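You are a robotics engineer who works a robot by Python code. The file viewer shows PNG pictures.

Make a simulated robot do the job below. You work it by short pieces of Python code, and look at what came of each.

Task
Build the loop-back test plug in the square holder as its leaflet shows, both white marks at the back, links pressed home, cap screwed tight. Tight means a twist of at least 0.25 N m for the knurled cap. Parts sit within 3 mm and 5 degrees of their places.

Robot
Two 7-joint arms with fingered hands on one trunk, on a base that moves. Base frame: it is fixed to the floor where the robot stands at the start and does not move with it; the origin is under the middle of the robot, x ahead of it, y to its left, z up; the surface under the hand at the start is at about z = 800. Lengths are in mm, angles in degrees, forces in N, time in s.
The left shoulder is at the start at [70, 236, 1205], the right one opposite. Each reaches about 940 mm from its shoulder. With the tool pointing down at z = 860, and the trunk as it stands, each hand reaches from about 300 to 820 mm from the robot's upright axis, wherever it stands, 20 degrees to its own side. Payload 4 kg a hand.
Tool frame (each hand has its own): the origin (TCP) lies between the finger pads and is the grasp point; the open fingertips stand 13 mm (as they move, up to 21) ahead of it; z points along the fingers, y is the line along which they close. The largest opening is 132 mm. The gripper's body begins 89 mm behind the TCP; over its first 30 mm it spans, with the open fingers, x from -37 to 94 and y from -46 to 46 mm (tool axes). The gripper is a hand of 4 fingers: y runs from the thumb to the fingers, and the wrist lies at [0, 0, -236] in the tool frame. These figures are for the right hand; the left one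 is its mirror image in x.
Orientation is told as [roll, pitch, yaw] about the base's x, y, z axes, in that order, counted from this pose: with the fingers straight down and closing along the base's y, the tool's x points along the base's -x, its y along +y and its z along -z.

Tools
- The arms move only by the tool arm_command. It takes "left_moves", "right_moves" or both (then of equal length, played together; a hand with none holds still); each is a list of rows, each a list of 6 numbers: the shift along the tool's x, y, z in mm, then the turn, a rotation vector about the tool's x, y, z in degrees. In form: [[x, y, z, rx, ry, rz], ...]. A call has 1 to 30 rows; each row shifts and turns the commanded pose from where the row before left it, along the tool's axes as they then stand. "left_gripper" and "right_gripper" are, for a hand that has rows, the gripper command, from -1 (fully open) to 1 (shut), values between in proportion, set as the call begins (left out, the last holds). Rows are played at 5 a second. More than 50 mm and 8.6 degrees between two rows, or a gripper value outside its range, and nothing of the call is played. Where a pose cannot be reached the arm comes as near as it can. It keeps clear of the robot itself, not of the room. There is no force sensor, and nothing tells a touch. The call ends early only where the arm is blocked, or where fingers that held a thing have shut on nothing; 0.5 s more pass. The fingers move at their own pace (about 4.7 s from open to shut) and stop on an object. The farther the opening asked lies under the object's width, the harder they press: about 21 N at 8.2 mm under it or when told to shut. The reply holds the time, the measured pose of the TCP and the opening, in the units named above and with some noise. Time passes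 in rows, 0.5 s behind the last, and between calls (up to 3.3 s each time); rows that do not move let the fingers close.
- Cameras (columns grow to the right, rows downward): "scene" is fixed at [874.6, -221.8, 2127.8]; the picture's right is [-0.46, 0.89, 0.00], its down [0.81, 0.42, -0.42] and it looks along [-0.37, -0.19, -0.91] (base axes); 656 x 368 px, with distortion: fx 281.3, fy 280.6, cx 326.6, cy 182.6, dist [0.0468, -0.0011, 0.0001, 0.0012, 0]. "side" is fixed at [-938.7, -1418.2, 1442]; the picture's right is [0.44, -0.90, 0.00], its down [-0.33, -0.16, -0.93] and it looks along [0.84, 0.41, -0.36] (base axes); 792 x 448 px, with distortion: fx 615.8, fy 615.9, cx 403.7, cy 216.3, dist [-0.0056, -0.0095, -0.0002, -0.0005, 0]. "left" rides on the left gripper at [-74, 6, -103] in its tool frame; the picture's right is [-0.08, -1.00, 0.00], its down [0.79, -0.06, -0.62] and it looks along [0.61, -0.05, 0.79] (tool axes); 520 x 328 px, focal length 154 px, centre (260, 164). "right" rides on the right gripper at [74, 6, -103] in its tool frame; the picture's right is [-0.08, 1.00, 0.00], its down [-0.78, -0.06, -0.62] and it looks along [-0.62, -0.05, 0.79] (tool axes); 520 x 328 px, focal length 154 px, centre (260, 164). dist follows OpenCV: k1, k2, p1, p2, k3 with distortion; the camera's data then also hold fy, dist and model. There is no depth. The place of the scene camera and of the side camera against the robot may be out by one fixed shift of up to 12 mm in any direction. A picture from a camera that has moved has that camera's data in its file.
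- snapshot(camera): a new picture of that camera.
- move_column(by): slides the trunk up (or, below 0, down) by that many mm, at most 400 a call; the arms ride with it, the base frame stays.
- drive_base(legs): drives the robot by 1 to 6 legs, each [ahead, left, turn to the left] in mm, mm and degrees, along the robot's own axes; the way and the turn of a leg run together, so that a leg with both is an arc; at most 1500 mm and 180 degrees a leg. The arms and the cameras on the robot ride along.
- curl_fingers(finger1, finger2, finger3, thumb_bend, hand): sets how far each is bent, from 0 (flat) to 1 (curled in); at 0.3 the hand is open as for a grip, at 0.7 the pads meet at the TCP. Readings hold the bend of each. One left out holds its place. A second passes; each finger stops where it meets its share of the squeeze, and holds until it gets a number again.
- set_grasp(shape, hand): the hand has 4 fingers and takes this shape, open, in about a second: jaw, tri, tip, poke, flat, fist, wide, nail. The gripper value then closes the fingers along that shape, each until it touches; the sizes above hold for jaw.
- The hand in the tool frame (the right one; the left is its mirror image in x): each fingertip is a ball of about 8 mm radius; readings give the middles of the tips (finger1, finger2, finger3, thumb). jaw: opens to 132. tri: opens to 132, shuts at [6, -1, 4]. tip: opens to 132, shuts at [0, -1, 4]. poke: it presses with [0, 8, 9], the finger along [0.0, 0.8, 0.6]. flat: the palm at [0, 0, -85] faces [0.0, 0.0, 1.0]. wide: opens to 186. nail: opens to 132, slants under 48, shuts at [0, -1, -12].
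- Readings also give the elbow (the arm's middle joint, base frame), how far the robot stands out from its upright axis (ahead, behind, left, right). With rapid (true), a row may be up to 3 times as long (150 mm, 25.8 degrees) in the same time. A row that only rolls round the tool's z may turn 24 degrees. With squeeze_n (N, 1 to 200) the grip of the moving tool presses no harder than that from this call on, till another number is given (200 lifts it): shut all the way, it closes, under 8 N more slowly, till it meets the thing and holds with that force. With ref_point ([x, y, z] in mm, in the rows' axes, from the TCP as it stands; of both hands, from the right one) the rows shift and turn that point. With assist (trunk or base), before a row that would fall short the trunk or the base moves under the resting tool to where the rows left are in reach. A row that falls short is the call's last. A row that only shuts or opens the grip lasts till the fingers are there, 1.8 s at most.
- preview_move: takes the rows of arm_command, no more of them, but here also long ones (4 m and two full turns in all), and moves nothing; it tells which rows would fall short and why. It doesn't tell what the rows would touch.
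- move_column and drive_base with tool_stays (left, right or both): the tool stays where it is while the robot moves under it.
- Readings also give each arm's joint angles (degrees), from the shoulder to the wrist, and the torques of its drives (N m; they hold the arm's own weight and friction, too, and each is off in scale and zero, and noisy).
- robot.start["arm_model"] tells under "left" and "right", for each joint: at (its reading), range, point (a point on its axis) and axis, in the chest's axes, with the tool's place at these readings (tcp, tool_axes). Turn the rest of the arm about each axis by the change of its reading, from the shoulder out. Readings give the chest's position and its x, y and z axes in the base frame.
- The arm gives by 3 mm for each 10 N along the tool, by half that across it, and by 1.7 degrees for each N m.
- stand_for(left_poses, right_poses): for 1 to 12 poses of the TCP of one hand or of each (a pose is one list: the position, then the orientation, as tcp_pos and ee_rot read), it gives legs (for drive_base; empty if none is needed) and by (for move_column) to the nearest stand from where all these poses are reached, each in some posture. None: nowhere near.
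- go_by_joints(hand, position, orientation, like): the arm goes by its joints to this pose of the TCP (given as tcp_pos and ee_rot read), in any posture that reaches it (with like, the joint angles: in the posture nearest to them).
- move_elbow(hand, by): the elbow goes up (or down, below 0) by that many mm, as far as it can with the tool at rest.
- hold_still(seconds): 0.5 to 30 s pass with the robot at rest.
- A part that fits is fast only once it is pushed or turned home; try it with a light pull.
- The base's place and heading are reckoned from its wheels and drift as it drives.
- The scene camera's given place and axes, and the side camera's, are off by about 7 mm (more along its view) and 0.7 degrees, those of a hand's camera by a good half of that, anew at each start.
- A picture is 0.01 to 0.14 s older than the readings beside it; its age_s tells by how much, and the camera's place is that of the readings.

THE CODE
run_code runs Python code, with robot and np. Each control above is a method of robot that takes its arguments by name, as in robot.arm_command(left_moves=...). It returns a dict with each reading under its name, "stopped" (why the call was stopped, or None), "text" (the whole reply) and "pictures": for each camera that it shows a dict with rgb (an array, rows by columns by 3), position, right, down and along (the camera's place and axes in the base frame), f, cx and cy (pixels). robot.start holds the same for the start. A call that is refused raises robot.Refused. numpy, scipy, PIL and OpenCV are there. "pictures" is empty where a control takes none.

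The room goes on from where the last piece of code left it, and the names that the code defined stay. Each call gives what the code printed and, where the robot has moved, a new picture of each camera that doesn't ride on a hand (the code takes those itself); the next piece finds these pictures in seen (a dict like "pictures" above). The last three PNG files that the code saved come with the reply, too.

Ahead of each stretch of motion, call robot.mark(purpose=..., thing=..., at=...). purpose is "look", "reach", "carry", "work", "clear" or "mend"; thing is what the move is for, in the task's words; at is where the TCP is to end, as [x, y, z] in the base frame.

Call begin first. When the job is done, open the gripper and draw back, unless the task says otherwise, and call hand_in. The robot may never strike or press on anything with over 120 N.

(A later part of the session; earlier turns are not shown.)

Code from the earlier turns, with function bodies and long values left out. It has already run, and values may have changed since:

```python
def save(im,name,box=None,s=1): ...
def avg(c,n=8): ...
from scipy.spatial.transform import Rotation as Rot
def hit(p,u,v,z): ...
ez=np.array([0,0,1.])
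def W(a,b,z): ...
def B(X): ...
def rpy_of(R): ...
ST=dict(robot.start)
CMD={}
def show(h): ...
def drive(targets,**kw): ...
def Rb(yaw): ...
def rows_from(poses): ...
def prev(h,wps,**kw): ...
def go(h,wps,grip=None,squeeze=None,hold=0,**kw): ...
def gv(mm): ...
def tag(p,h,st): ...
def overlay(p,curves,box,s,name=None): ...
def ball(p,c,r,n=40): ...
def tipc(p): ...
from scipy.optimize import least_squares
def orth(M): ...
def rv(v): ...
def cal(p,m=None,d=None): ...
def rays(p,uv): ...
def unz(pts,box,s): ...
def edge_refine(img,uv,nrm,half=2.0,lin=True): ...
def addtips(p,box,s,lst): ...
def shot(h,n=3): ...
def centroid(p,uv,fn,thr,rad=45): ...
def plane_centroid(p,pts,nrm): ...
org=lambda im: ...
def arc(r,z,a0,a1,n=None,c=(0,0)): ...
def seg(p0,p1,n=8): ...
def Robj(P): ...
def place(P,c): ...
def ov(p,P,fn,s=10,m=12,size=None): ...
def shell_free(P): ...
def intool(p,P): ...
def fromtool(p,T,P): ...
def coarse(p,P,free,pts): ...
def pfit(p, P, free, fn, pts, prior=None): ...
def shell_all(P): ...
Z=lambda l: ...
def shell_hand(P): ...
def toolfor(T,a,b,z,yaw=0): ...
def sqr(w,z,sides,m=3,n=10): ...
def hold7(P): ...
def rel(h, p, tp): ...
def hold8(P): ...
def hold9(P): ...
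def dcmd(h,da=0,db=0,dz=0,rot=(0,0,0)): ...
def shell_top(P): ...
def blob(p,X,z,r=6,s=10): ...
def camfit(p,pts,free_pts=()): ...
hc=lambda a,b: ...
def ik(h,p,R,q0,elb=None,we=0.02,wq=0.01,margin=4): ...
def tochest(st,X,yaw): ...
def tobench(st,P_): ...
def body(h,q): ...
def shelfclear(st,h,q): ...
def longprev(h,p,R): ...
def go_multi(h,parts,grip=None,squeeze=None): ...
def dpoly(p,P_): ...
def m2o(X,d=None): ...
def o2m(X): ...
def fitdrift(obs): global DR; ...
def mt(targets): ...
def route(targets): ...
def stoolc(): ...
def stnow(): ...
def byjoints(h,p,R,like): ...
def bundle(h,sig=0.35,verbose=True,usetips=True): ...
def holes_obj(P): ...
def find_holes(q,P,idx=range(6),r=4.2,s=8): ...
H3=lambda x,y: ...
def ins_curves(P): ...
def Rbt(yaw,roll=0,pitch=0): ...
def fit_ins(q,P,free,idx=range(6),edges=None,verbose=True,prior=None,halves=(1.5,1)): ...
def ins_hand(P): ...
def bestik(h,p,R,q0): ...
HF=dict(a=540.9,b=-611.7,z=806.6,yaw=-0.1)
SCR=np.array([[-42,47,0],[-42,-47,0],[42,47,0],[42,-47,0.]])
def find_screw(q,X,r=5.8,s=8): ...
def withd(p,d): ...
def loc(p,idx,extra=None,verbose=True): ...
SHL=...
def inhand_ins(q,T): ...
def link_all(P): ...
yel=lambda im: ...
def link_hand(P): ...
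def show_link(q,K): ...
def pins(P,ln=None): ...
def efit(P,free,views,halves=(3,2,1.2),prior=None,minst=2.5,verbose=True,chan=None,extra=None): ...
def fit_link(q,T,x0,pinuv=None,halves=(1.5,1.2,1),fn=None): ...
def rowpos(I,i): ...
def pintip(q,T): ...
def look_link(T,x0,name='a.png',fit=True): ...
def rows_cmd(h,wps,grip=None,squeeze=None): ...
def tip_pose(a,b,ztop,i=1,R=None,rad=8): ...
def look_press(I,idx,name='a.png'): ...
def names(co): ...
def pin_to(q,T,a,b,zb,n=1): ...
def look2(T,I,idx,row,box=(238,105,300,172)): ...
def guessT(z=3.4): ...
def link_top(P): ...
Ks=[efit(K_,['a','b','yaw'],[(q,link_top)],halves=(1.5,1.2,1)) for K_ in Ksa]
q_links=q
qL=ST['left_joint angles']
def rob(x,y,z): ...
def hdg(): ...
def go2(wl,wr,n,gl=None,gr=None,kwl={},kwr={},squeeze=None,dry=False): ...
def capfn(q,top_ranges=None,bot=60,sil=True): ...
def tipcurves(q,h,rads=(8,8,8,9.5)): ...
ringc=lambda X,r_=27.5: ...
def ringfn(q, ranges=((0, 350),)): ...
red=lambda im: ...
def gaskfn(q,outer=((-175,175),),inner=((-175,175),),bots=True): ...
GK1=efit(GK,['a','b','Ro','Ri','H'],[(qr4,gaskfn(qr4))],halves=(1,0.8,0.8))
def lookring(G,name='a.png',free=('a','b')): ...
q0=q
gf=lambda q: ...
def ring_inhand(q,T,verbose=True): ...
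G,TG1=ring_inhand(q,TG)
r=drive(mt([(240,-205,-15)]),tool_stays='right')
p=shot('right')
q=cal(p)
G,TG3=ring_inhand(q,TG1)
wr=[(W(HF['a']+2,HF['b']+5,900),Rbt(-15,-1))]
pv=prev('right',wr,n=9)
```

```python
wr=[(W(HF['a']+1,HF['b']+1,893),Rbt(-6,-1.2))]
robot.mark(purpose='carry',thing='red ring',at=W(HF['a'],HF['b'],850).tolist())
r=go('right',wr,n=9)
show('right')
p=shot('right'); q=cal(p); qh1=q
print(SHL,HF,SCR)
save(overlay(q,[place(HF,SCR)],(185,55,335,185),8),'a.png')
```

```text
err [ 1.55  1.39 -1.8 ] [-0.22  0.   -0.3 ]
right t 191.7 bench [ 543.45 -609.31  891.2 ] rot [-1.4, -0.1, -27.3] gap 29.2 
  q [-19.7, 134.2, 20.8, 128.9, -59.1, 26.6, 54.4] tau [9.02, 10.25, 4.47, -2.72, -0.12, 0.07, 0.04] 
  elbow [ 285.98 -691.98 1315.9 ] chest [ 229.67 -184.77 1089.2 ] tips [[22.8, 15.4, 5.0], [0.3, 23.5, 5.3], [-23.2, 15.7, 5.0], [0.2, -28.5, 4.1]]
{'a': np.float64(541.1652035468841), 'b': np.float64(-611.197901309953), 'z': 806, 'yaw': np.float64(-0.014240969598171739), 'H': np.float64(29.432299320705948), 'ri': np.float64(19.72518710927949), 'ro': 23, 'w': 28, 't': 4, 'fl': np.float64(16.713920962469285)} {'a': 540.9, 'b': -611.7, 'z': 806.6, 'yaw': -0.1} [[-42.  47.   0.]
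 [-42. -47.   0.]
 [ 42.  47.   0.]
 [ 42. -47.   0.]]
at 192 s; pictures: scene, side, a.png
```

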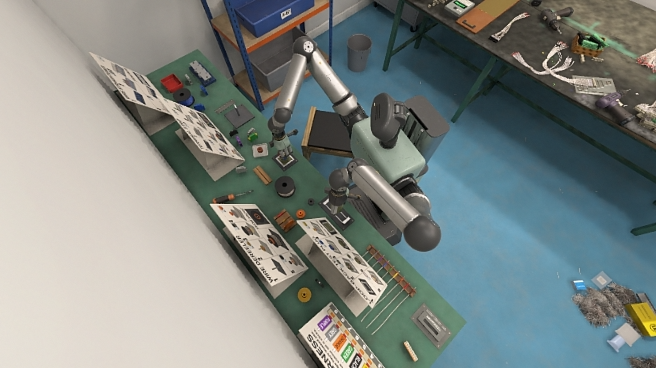

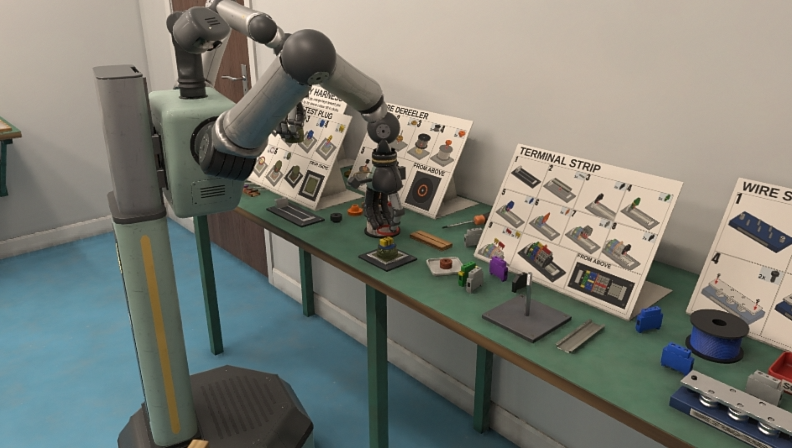

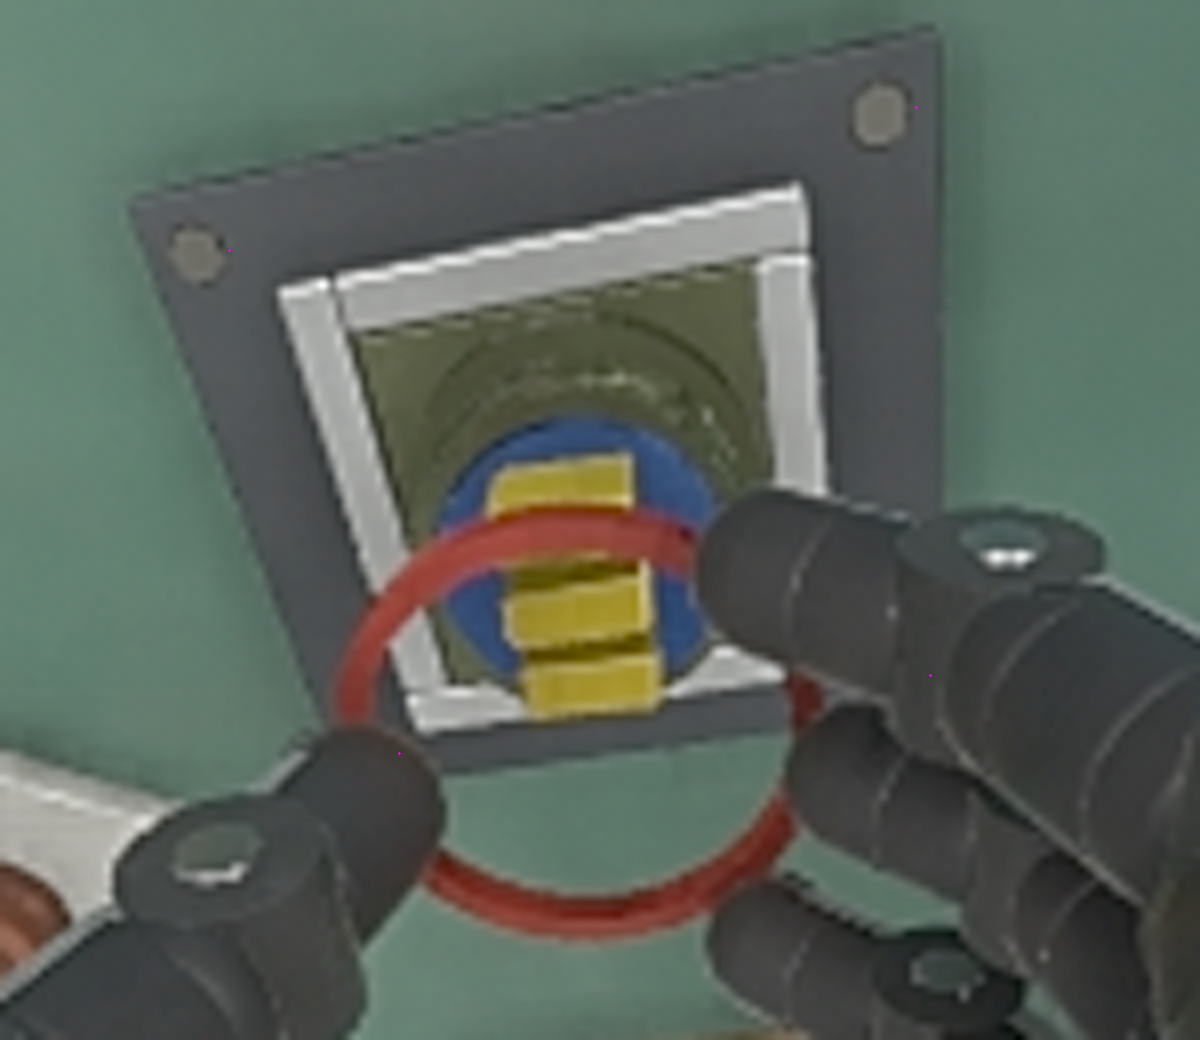

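```python
def refind(q,uvs,idx=(0,1)):
    Xs=[]
    for uv in uvs:
        X=hit(q,uv[0],uv[1],806.6); u,_=find_screw(q,X); Xs.append(B(hit(q,u[0],u[1],806.6)))
    Xs=np.array(Xs); Ss=SCR[list(idx)]
    s=least_squares(lambda v:((Ss@rv([0,0,v[2]]).T)[:,:2]+v[:2]-Xs[:,:2]).ravel(),[HF['a'],HF['b'],0])
    print('holder',s.x,'res',s.fun); HF.update(a=s.x[0],b=s.x[1],yaw=s.x[2])
zz=lambda x,y,box,s:(box[0]+(x+.5)/s-.5,box[1]+(y+.5)/s-.5)
HF_old=dict(HF)
refind(qh1,[zz(881,114,(185,55),8),zz(196,255,(185,55),8)])
q=loc(p,[0,1])
def plugfn(q,span=55):
    def fn(P):
        v=B(q['position'])-np.array([P['a'],P['b'],P['z']]); az=np.degrees(np.arctan2(v[1],v[0]))-P['yaw']
        return [arc(P['rb_'],P['zb'],az-span,az+span,n=16),arc(P['rc'],P['zc'],az-span,az+span,n=16)]
    return fn
PG=dict(a=HF['a'],b=HF['b']+0.3,z=806,yaw=0,ra=0,rb=0,rb_=23,zb=30,rc=26.5,zc=7)
Kn=[efit(dict(K_,a=K_['a']+HF['a']-HF_old['a'],b=K_['b']+HF['b']-HF_old['b']),['a','b','yaw'],[(q,link_top)],halves=(1.5,1.2,1)) for K_ in Ks[1:]]
print([ (K_['a']-HF['a'],K_['b']-HF['b']) for K_ in Kn],[ (K_['a']-HF_old['a'],K_['b']-HF_old['b']) for K_ in Ks[1:]])
def gsil(q):
    def fn(P):
        v=Robj(P).T@(B(q['position'])-np.array([P['a'],P['b'],P['z']])); az=np.degrees(np.arctan2(v[1],v[0]))
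        A=lambda r_,z,a0,a1: arc(r_,z,az+a0,az+a1,n=max(3,int(abs(a1-a0)/4)))
        e=P.get('e',0)
        return [A(P['Ro']+e,0,-18,60),A(P['Ri']-e,P['H'],-20,65),A(P['Ro']+e,P['H'],150,225),A(P['Ri']-e,0,150,255),A(P['Ro']+e,P['H'],72,88)]
    return fn
def ring_in(q,T,z0=16.4,free=('a','b','z','ra','rb','e')):
    ex=lambda Q: np.array([(intool(q,Q)[0][2]-z0)/0.3])
    G=efit(fromtool(q,T,dict(GK1,e=0,Ro=27.3,Ri=23.6,H=4.0)),list(free),[(q,gsil(q))],halves=(1.2,1),chan=red,extra=ex); T=intool(q,G); print('   ring in tool',T[0],T[1][:,2]); return G,T
G,TG4=ring_in(q,TG1)
G_,T_=ring_in(q0,TG1)
save(overlay(q,[place(HF,SCR)]+[place(PG,c) for c in plugfn(q,80)(PG)]+[place(G,c) for c in gsil(q)(G)],(215,80,305,180),11),'a.png')
```

```text
holder [ 540.84 -616.54   -0.26] res [-0.   -0.11  0.    0.11]
loc d [ 0.04 -0.05 -0.35] [-0.   -0.01 -0.  ] rad [3.3 3.4] res [-0.02  0.    0.02 -0.01]
a=539.13(0.07) b=-615.22(0.18) yaw=-0.22(0.93) n 37 med px 0.20
a=549.59(0.08) b=-615.63(0.16) yaw=-4.12(0.95) n 37 med px 0.18
[(np.float64(-1.7075101309650336), np.float64(1.3295935721089336)), (np.float64(8.753159532280279), np.float64(0.9195528550275185))] [(np.float64(-1.729794264839711), np.float64(1.0221452622928382)), (np.float64(9.027826724387523), np.float64(0.549945588429182))]
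a=543.57(0.18) b=-615.01(0.10) z=874.28(0.30) ra=-0.40(0.38) rb=0.74(0.32) e=-0.01(0.04) n 89 med px 0.11
   ring in tool [-0.67 -5.21 16.71] [-0.01 -0.02 -1.  ]
a=582.49(0.08) b=-1229.94(0.22) z=799.34(0.36) ra=0.20(0.30) rb=0.89(0.45) e=-0.01(0.04) n 89 med px 0.10
   ring in tool [-1.01 -5.28 16.96] [-0.01 -0.01 -1.  ]
at 192 s; pictures: a.png
```

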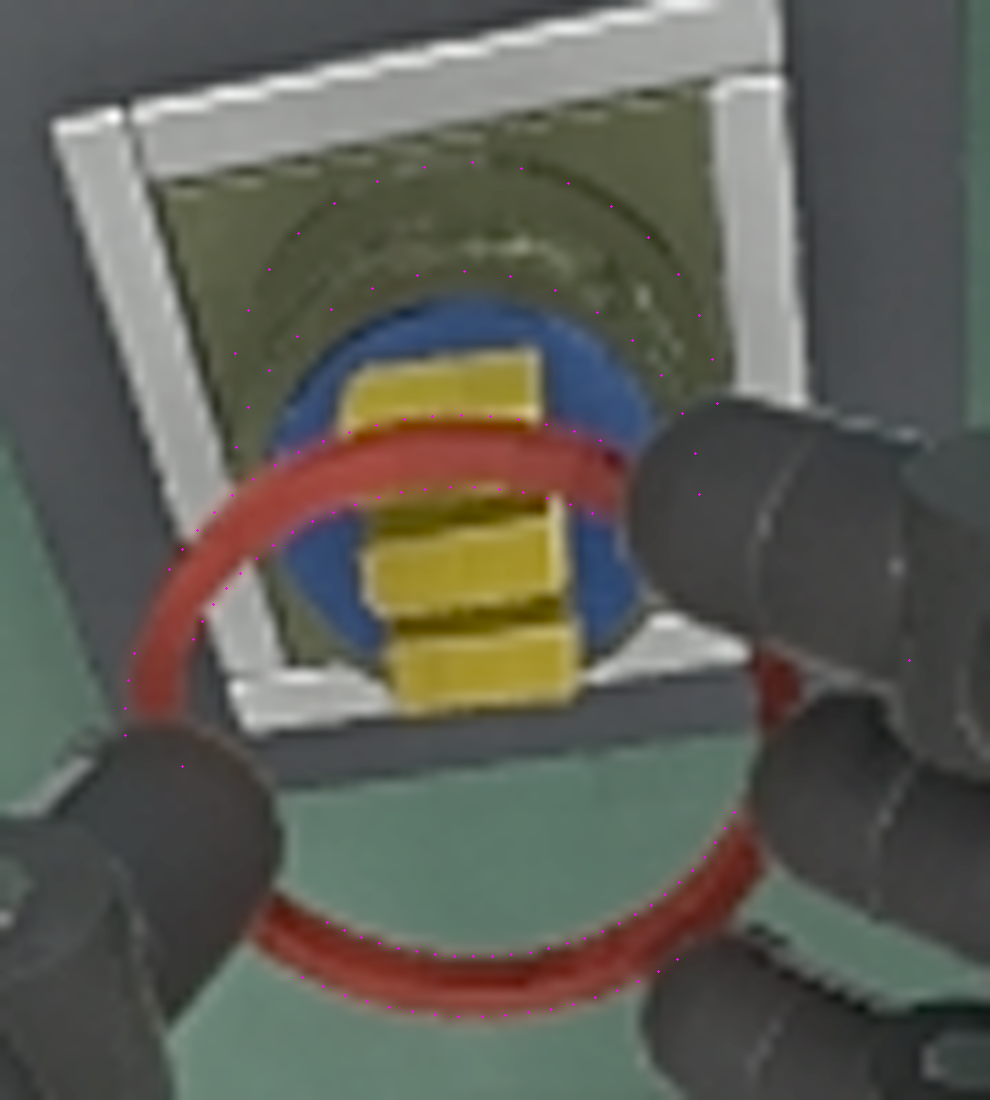

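```python
def rimfn(P): return [arc(P['r'],P['H'],35,85,n=12),arc(P['r'],P['H'],-85,-35,n=12)]
def rimfn2(P): return rimfn(P)+[arc(P['r'],P['H'],130,230,n=20)]
def colfn(P): return [arc(P['rc'],P['zc'],110,160,n=12),arc(P['rc'],P['zc'],200,250,n=12)]
S0=dict(a=HF_old['a']-0.3,b=HF_old['b']+0.6,z=806,yaw=0,ra=0,rb=0,r=23,H=30,rc=26.5,zc=7)
S1=efit(S0,['a','b'],[(q_links,rimfn)],halves=(1.2,1)); S2=efit(S0,['a','b','r'],[(q_links,rimfn)],halves=(1.2,1)); S3=efit(S0,['a','b','r'],[(q_links,rimfn2)],halves=(1.2,1),minst=1.5)
def insfn(P): return [arc(P['r'],P['H'],40,100,n=12),arc(P['r'],P['H'],-100,-40,n=12),arc(P['r'],30,140,220,n=16)]
S4=efit(dict(S0,r=19.45,H=32.7),['a','b','r'],[(q_links,insfn)],halves=(1.2,1))
for S_ in (S1,S2,S3,S4): print(S_['a']-HF_old['a'],S_['b']-HF_old['b'])
save(overlay(q_links,[place(S1,c) for c in rimfn2(S1)]+[place(S4,c) for c in insfn(S4)],(235,90,295,150),18),'a.png')
```

```text
a=540.31(0.25) b=-611.68(0.19) n 12 med px 0.24
a=537.43(0.82) b=-611.28(0.21) r=25.04(0.55) n 10 med px 0.17
a=540.20(0.14) b=-611.33(0.16) r=23.14(0.11) n 25 med px 0.27
a=540.32(0.15) b=-610.47(0.11) r=19.41(0.10) n 31 med px 0.24
-0.589535936061111 0.02403755339162217
-3.472861650101777 0.42401852783757477
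-0.6954201701272495 0.37454289259903817
-0.5753551541470188 1.234018317896016
at 192 s; pictures: a.png
```

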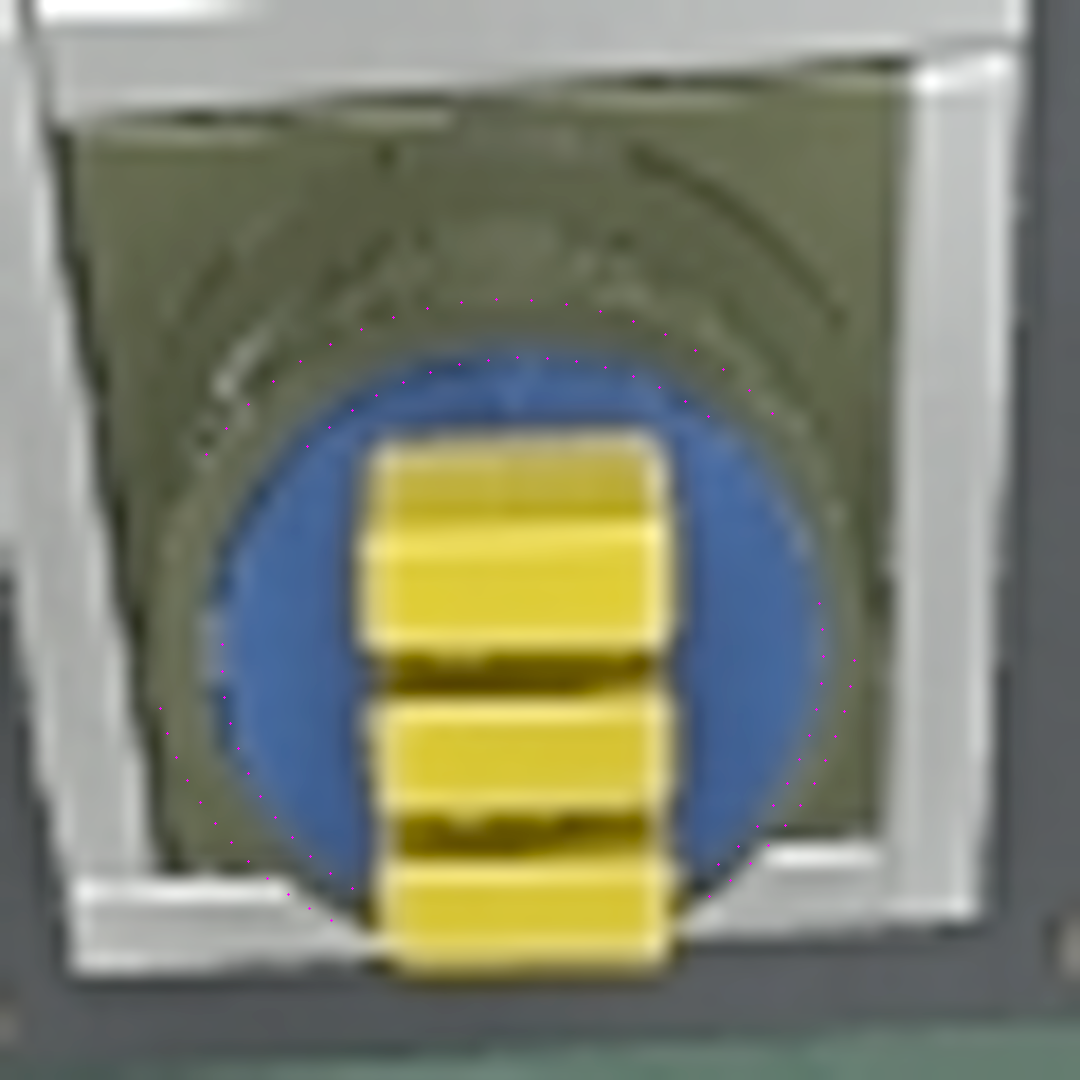

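```python
BC=(HF['a']-0.6,HF['b']+0.6)
def toolfor2(T,a,b,z,yaw):
    up=T[1][:,2]; Rn=Rb(yaw); v=np.cross(Rn@up,ez); Rt=Rot.from_rotvec(v).as_matrix()@Rn
    return (W(a,b,z)-Rt@T[0],Rt)
tp=toolfor2(TG4,*BC,840,-6); print(B(tp[0]),rpy_of(tp[1]))
c=rel('right',q,tp)
r=go('right',[(c[0]+W(0,0,18),c[1]),c],n=4)
def look_ring(T):
    p=shot('right'); q=loc(p,[0,1],verbose=False); print('tcp',B(q['tcp']),'cmd',B(CMD['right'][0]),'tau',ST['right_joint torques'],ST['right_fingertips'])
    G,T2=ring_in(q,T); print('ring-barrel',G['a']-BC[0],G['b']-BC[1],'bottom',G['z'])
    Sx=dict(S0,a=BC[0],b=BC[1])
    save(overlay(q,[place(Sx,arc(23,30,0,360))]+[place(G,c) for c in gsil(q)(G)],(215,95,305,180),12),'a.png'); return q,G,T2
q,G,TG5=look_ring(TG4)
overlay(avg('side',3),[],(360,215,415,268),18,'b.png')
```

```text
[ 539.9  -610.42  856.62] [ -0.89  -0.85 -26.99]
err [ 2.87  1.68 -2.86] [-0.25 -0.33 -0.3 ]
tcp [ 540.9  -609.9   855.73] cmd [ 538.31 -611.76  858.76] tau [9.92, 10.98, 4.66, -1.78, -0.04, 0.03, 0.12] [[22.8, 15.4, 5.0], [0.3, 23.5, 5.3], [-23.2, 15.7, 5.0], [0.2, -28.5, 4.1]]
a=541.34(0.17) b=-615.26(0.09) z=839.21(0.28) ra=-0.13(0.41) rb=0.02(0.32) e=0.10(0.04) n 74 med px 0.10
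   ring in tool [-0.7  -5.07 16.61] [-0.02 -0.01 -1.  ]
ring-barrel 1.1087739917628596 0.6867062527333019 bottom 839.2072428189033
at 193 s; pictures: scene, side, a.png, b.png
```

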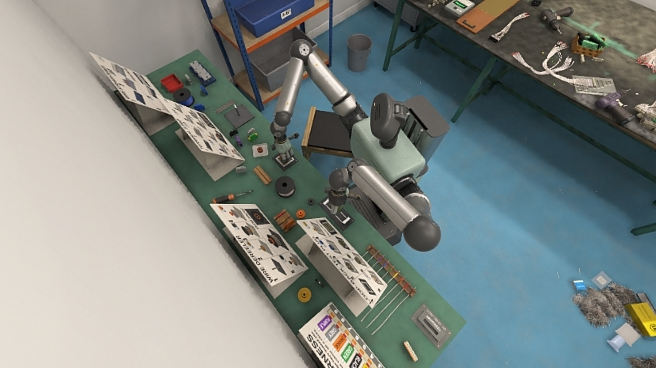

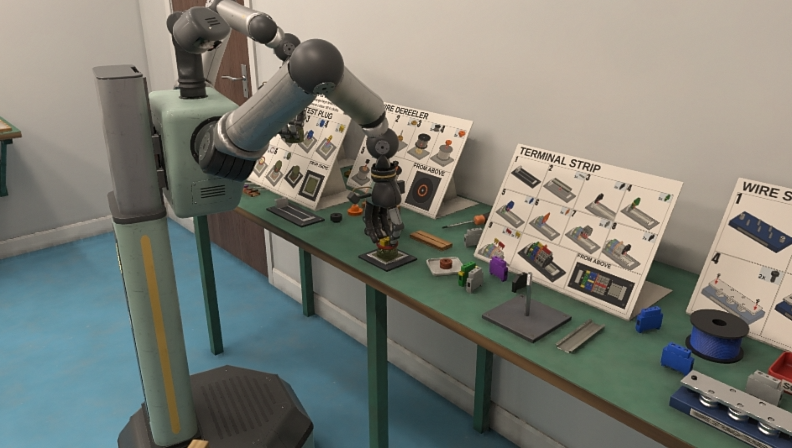

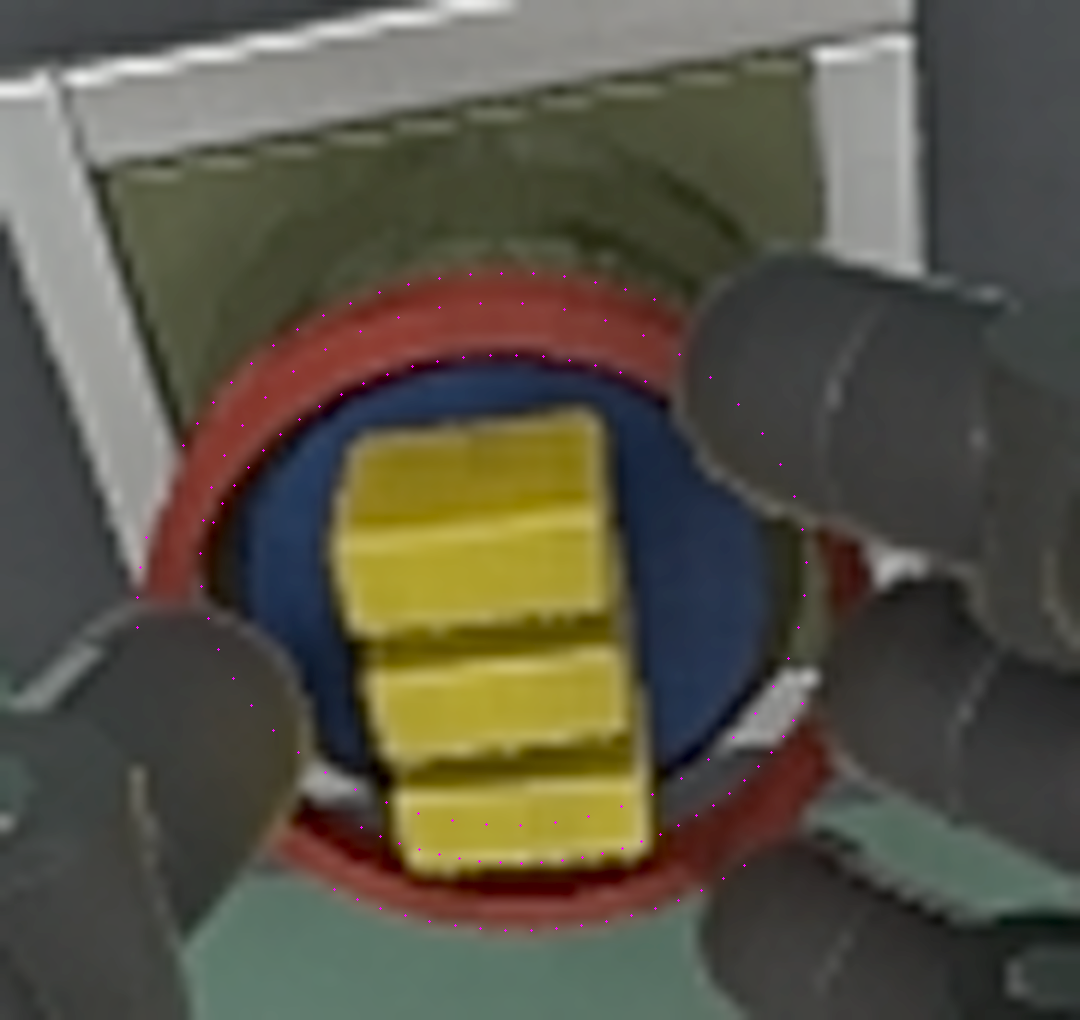

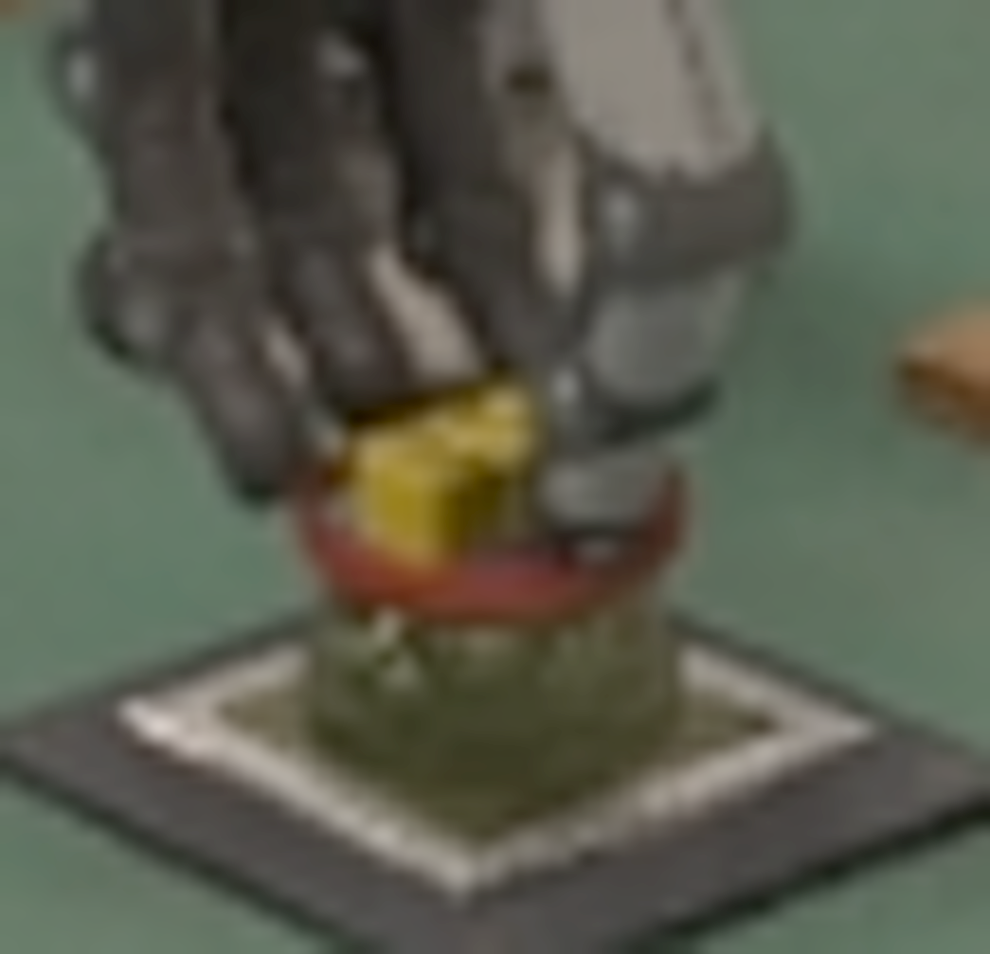

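```python
r=go('right',[dcmd('right',-1.1,-0.7,-2.0)],n=1)
q,G,TG5=look_ring(TG5)
```

```text
err [ 1.98  0.86 -3.66] [-0.25 -0.33 -0.3 ]
tcp [ 539.33 -611.67  853.93] cmd [ 537.21 -612.46  856.76] tau [9.87, 10.32, 4.69, -1.85, -0.01, -0.04, 0.02] [[22.8, 15.4, 5.0], [0.3, 23.5, 5.3], [-23.2, 15.7, 5.0], [0.2, -28.5, 4.1]]
a=539.79(0.19) b=-617.25(0.11) z=837.31(0.32) ra=0.02(0.42) rb=-0.32(0.35) e=0.14(0.04) n 73 med px 0.13
   ring in tool [-0.73 -5.27 16.71] [-0.01 -0.01 -1.  ]
ring-barrel -0.44859083523806476 -1.3047097896019295 bottom 837.3116125667893
at 193 s; pictures: scene, side, a.png
```

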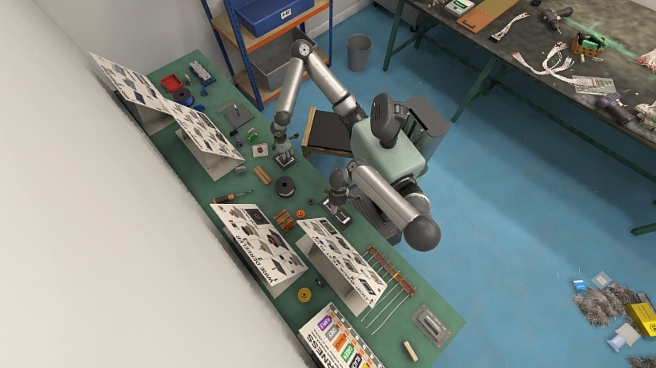

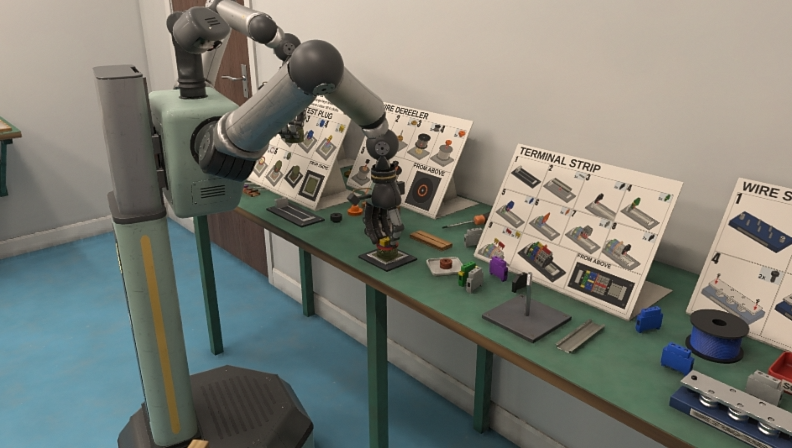

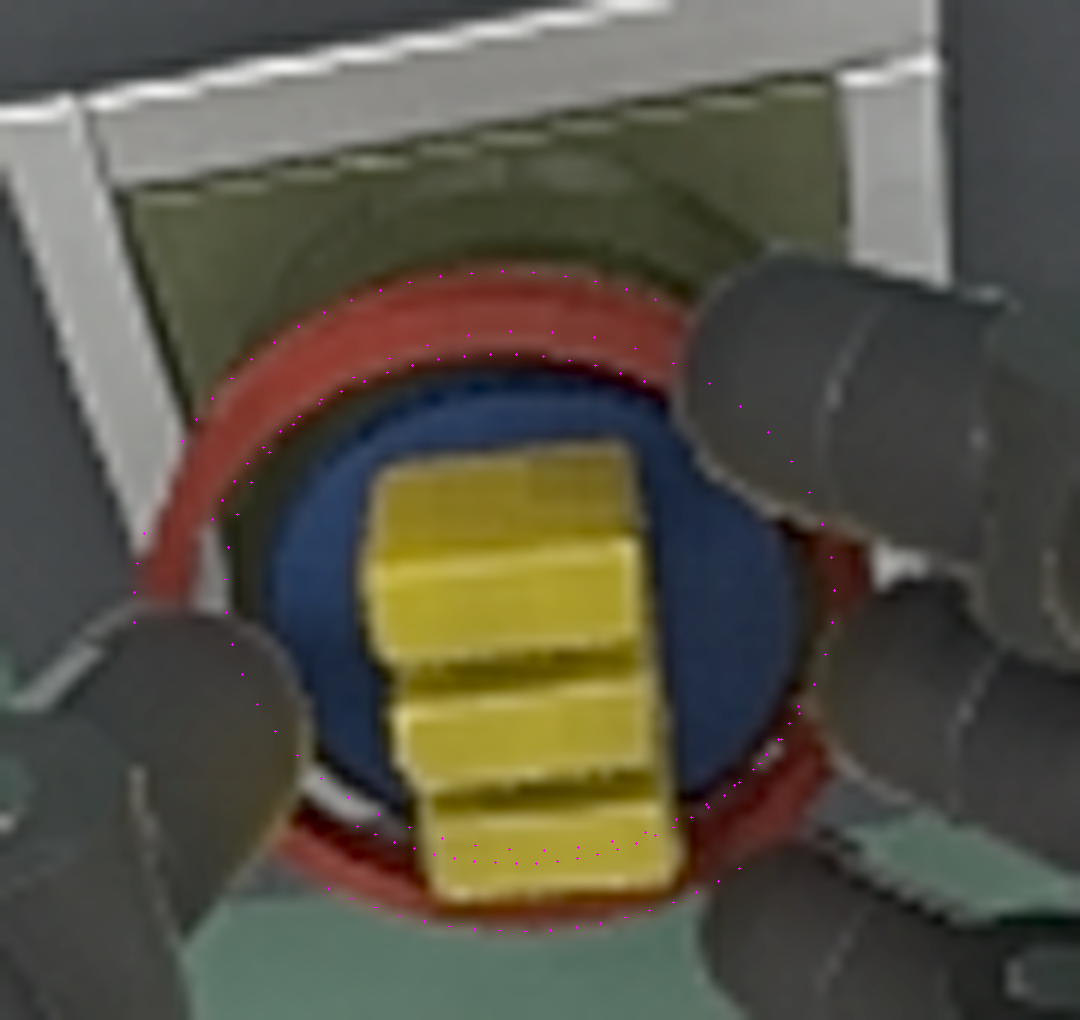

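```python
r=go('right',[dcmd('right',0.3,0.85,-0.5)],n=1)
q,G,TG5=look_ring(TG5)
if np.hypot(G['a']-BC[0],G['b']-BC[1])<0.5:
    r=go('right',[dcmd('right',-0.5*(G['a']-BC[0]),-0.5*(G['b']-BC[1]),-2.5)],n=2)
    q,G,TG5=look_ring(TG5)
```

```text
err [ 1.61  0.2  -2.96] [-0.25 -0.33 -0.3 ]
tcp [ 539.42 -611.64  854.02] cmd [ 537.51 -611.61  856.26] tau [9.39, 11.06, 4.59, -1.92, -0.02, 0.05, 0.05] [[22.8, 15.4, 5.0], [0.3, 23.5, 5.3], [-23.2, 15.7, 5.0], [0.2, -28.5, 4.1]]
a=539.91(0.19) b=-617.14(0.10) z=837.35(0.32) ra=0.38(0.43) rb=-0.44(0.36) e=0.10(0.04) n 75 med px 0.14
   ring in tool [-0.76 -5.19 16.76] [-0.01 -0.02 -1.  ]
ring-barrel -0.32926607184151635 -1.1954833688215558 bottom 837.3497202907123
at 194 s; pictures: scene, side, a.png
```

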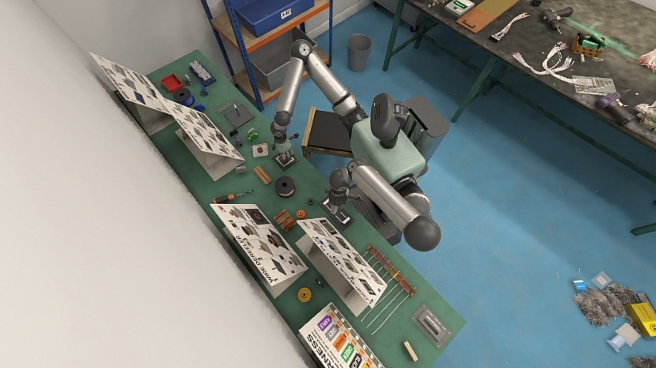

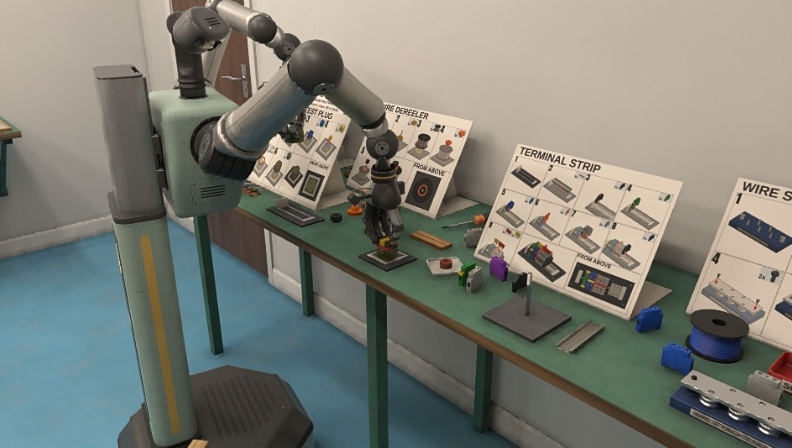

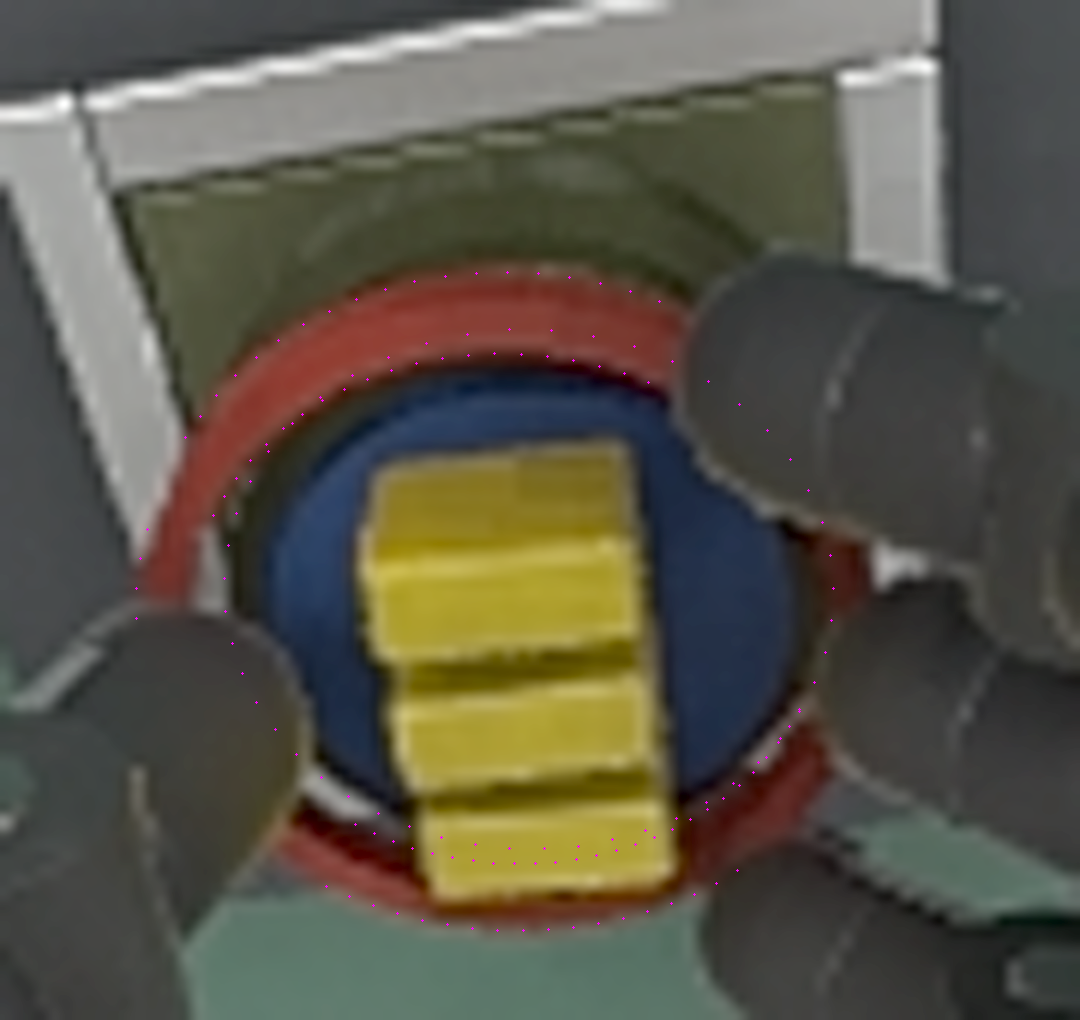

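```python
r=go('right',[dcmd('right',0.2,1.0,-0.5)],n=1)
q,G,TG5=look_ring(TG5)
if np.hypot(G['a']-BC[0],G['b']-BC[1])<0.6:
    r=go('right',[dcmd('right',-0.5*(G['a']-BC[0]),-0.5*(G['b']-BC[1]),-2.5)],n=2)
    q,G,TG5=look_ring(TG5)
overlay(avg('side',3),[],(360,215,415,268),18,'b.png')
```

```text
err [ 0.52  0.68 -1.46] [-0.25 -0.33 -0.3 ]
tcp [ 539.2  -609.51  854.29] cmd [ 537.71 -610.61  855.76] tau [9.03, 11.16, 4.66, -1.89, 0.11, 0.03, 0.04] [[22.8, 15.4, 5.0], [0.3, 23.5, 5.3], [-23.2, 15.7, 5.0], [0.2, -28.5, 4.1]]
a=539.66(0.18) b=-614.89(0.10) z=837.72(0.29) ra=0.04(0.42) rb=-0.40(0.33) e=0.12(0.04) n 75 med px 0.12
   ring in tool [-0.7  -5.08 16.65] [-0.01 -0.01 -1.  ]
ring-barrel -0.5720197802629627 1.0525601433456586 bottom 837.7237652330434
at 194 s; pictures: scene, side, a.png, b.png
```

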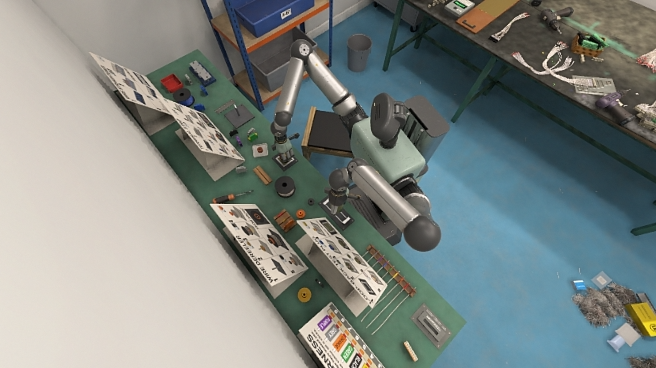

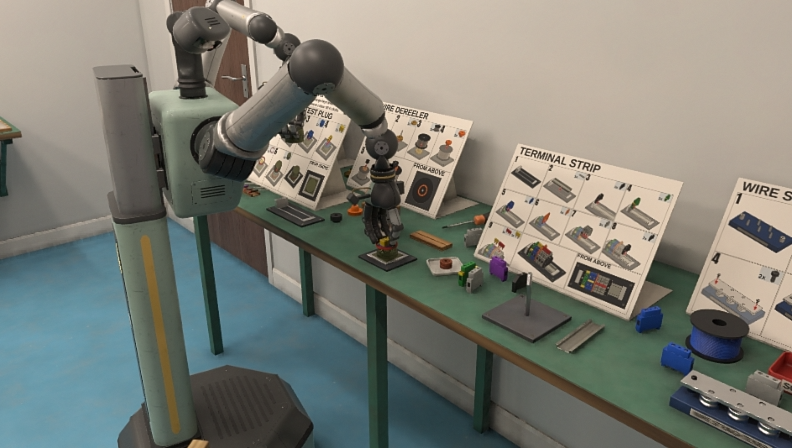

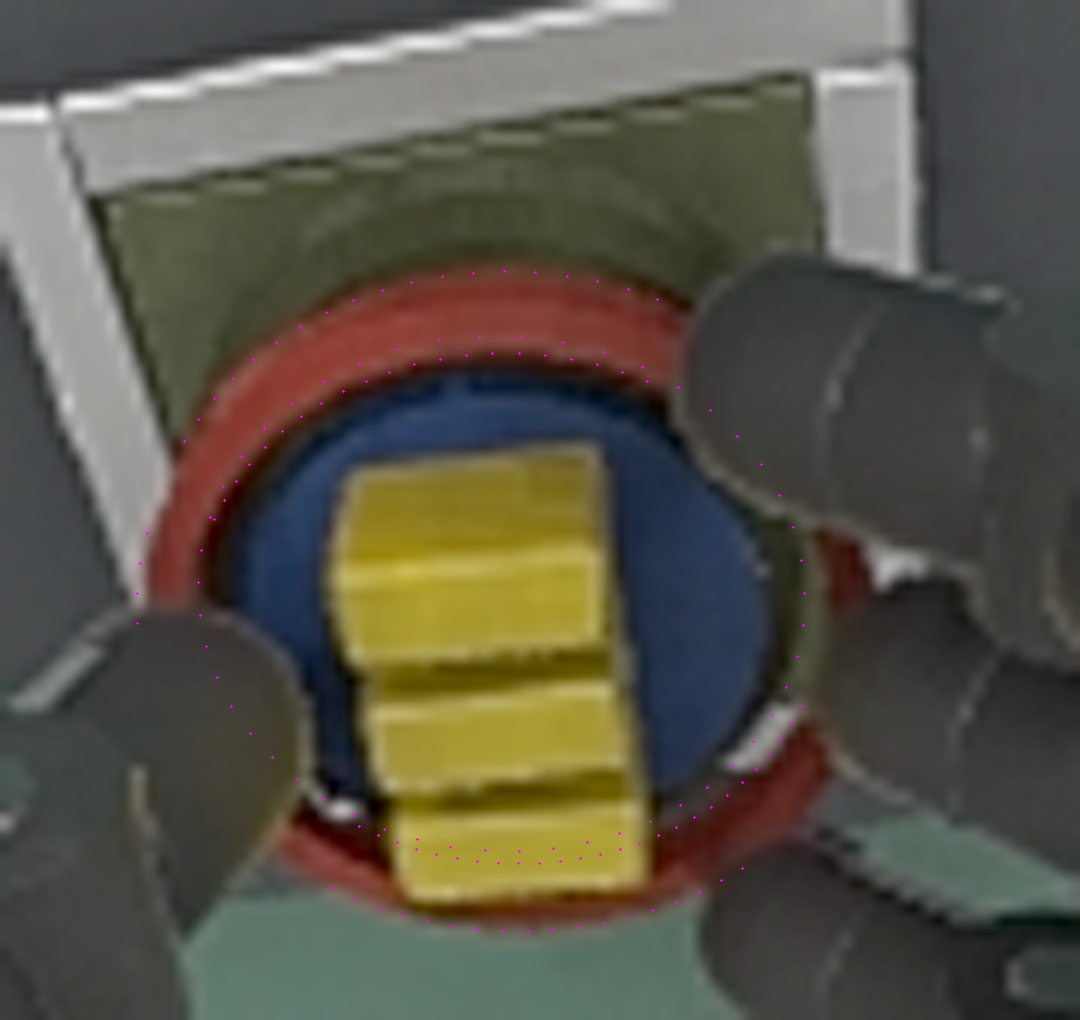

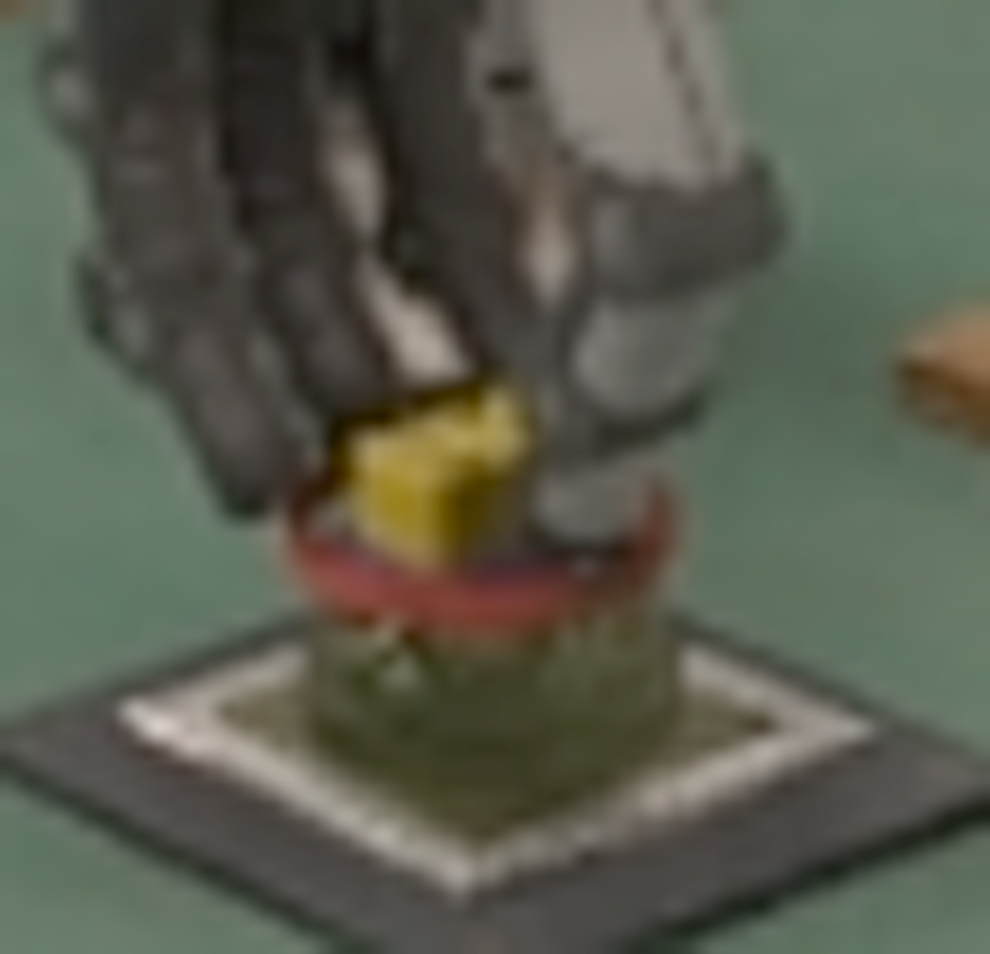

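```python
Rr_=CMD['right'][1]
r=rows_cmd('right',[(W(537.7,-611.5,854.8),Rr_),(W(537.65,-611.7,853.8),Rr_),(W(537.6,-611.8,852.8),Rr_)])
q,G,TG5=look_ring(TG5)
overlay(avg('side',3),[],(360,215,415,268),18,'b.png')
```

```text
err [-0.41 -0.45 -1.3 ] [-0.03 -0.33 -0.2 ]
tcp [ 538.5  -611.14  851.92] cmd [ 537.6 -611.8  852.8] tau [8.98, 9.75, 3.93, -1.59, 0.07, 0.01, 0.01] [[22.8, 15.4, 5.0], [0.3, 23.5, 5.3], [-23.2, 15.7, 5.0], [0.2, -28.5, 4.1]]
a=539.57(0.34) b=-616.93(0.13) z=834.28(0.57) ra=-0.51(0.50) rb=-1.98(0.60) e=0.17(0.05) n 75 med px 0.15
   ring in tool [-1.32 -5.45 17.74] [ 0.02 -0.01 -1.  ]
ring-barrel -0.6708524971830911 -0.9870859850069564 bottom 834.2772613338408
at 195 s; pictures: scene, side, a.png, b.png
```

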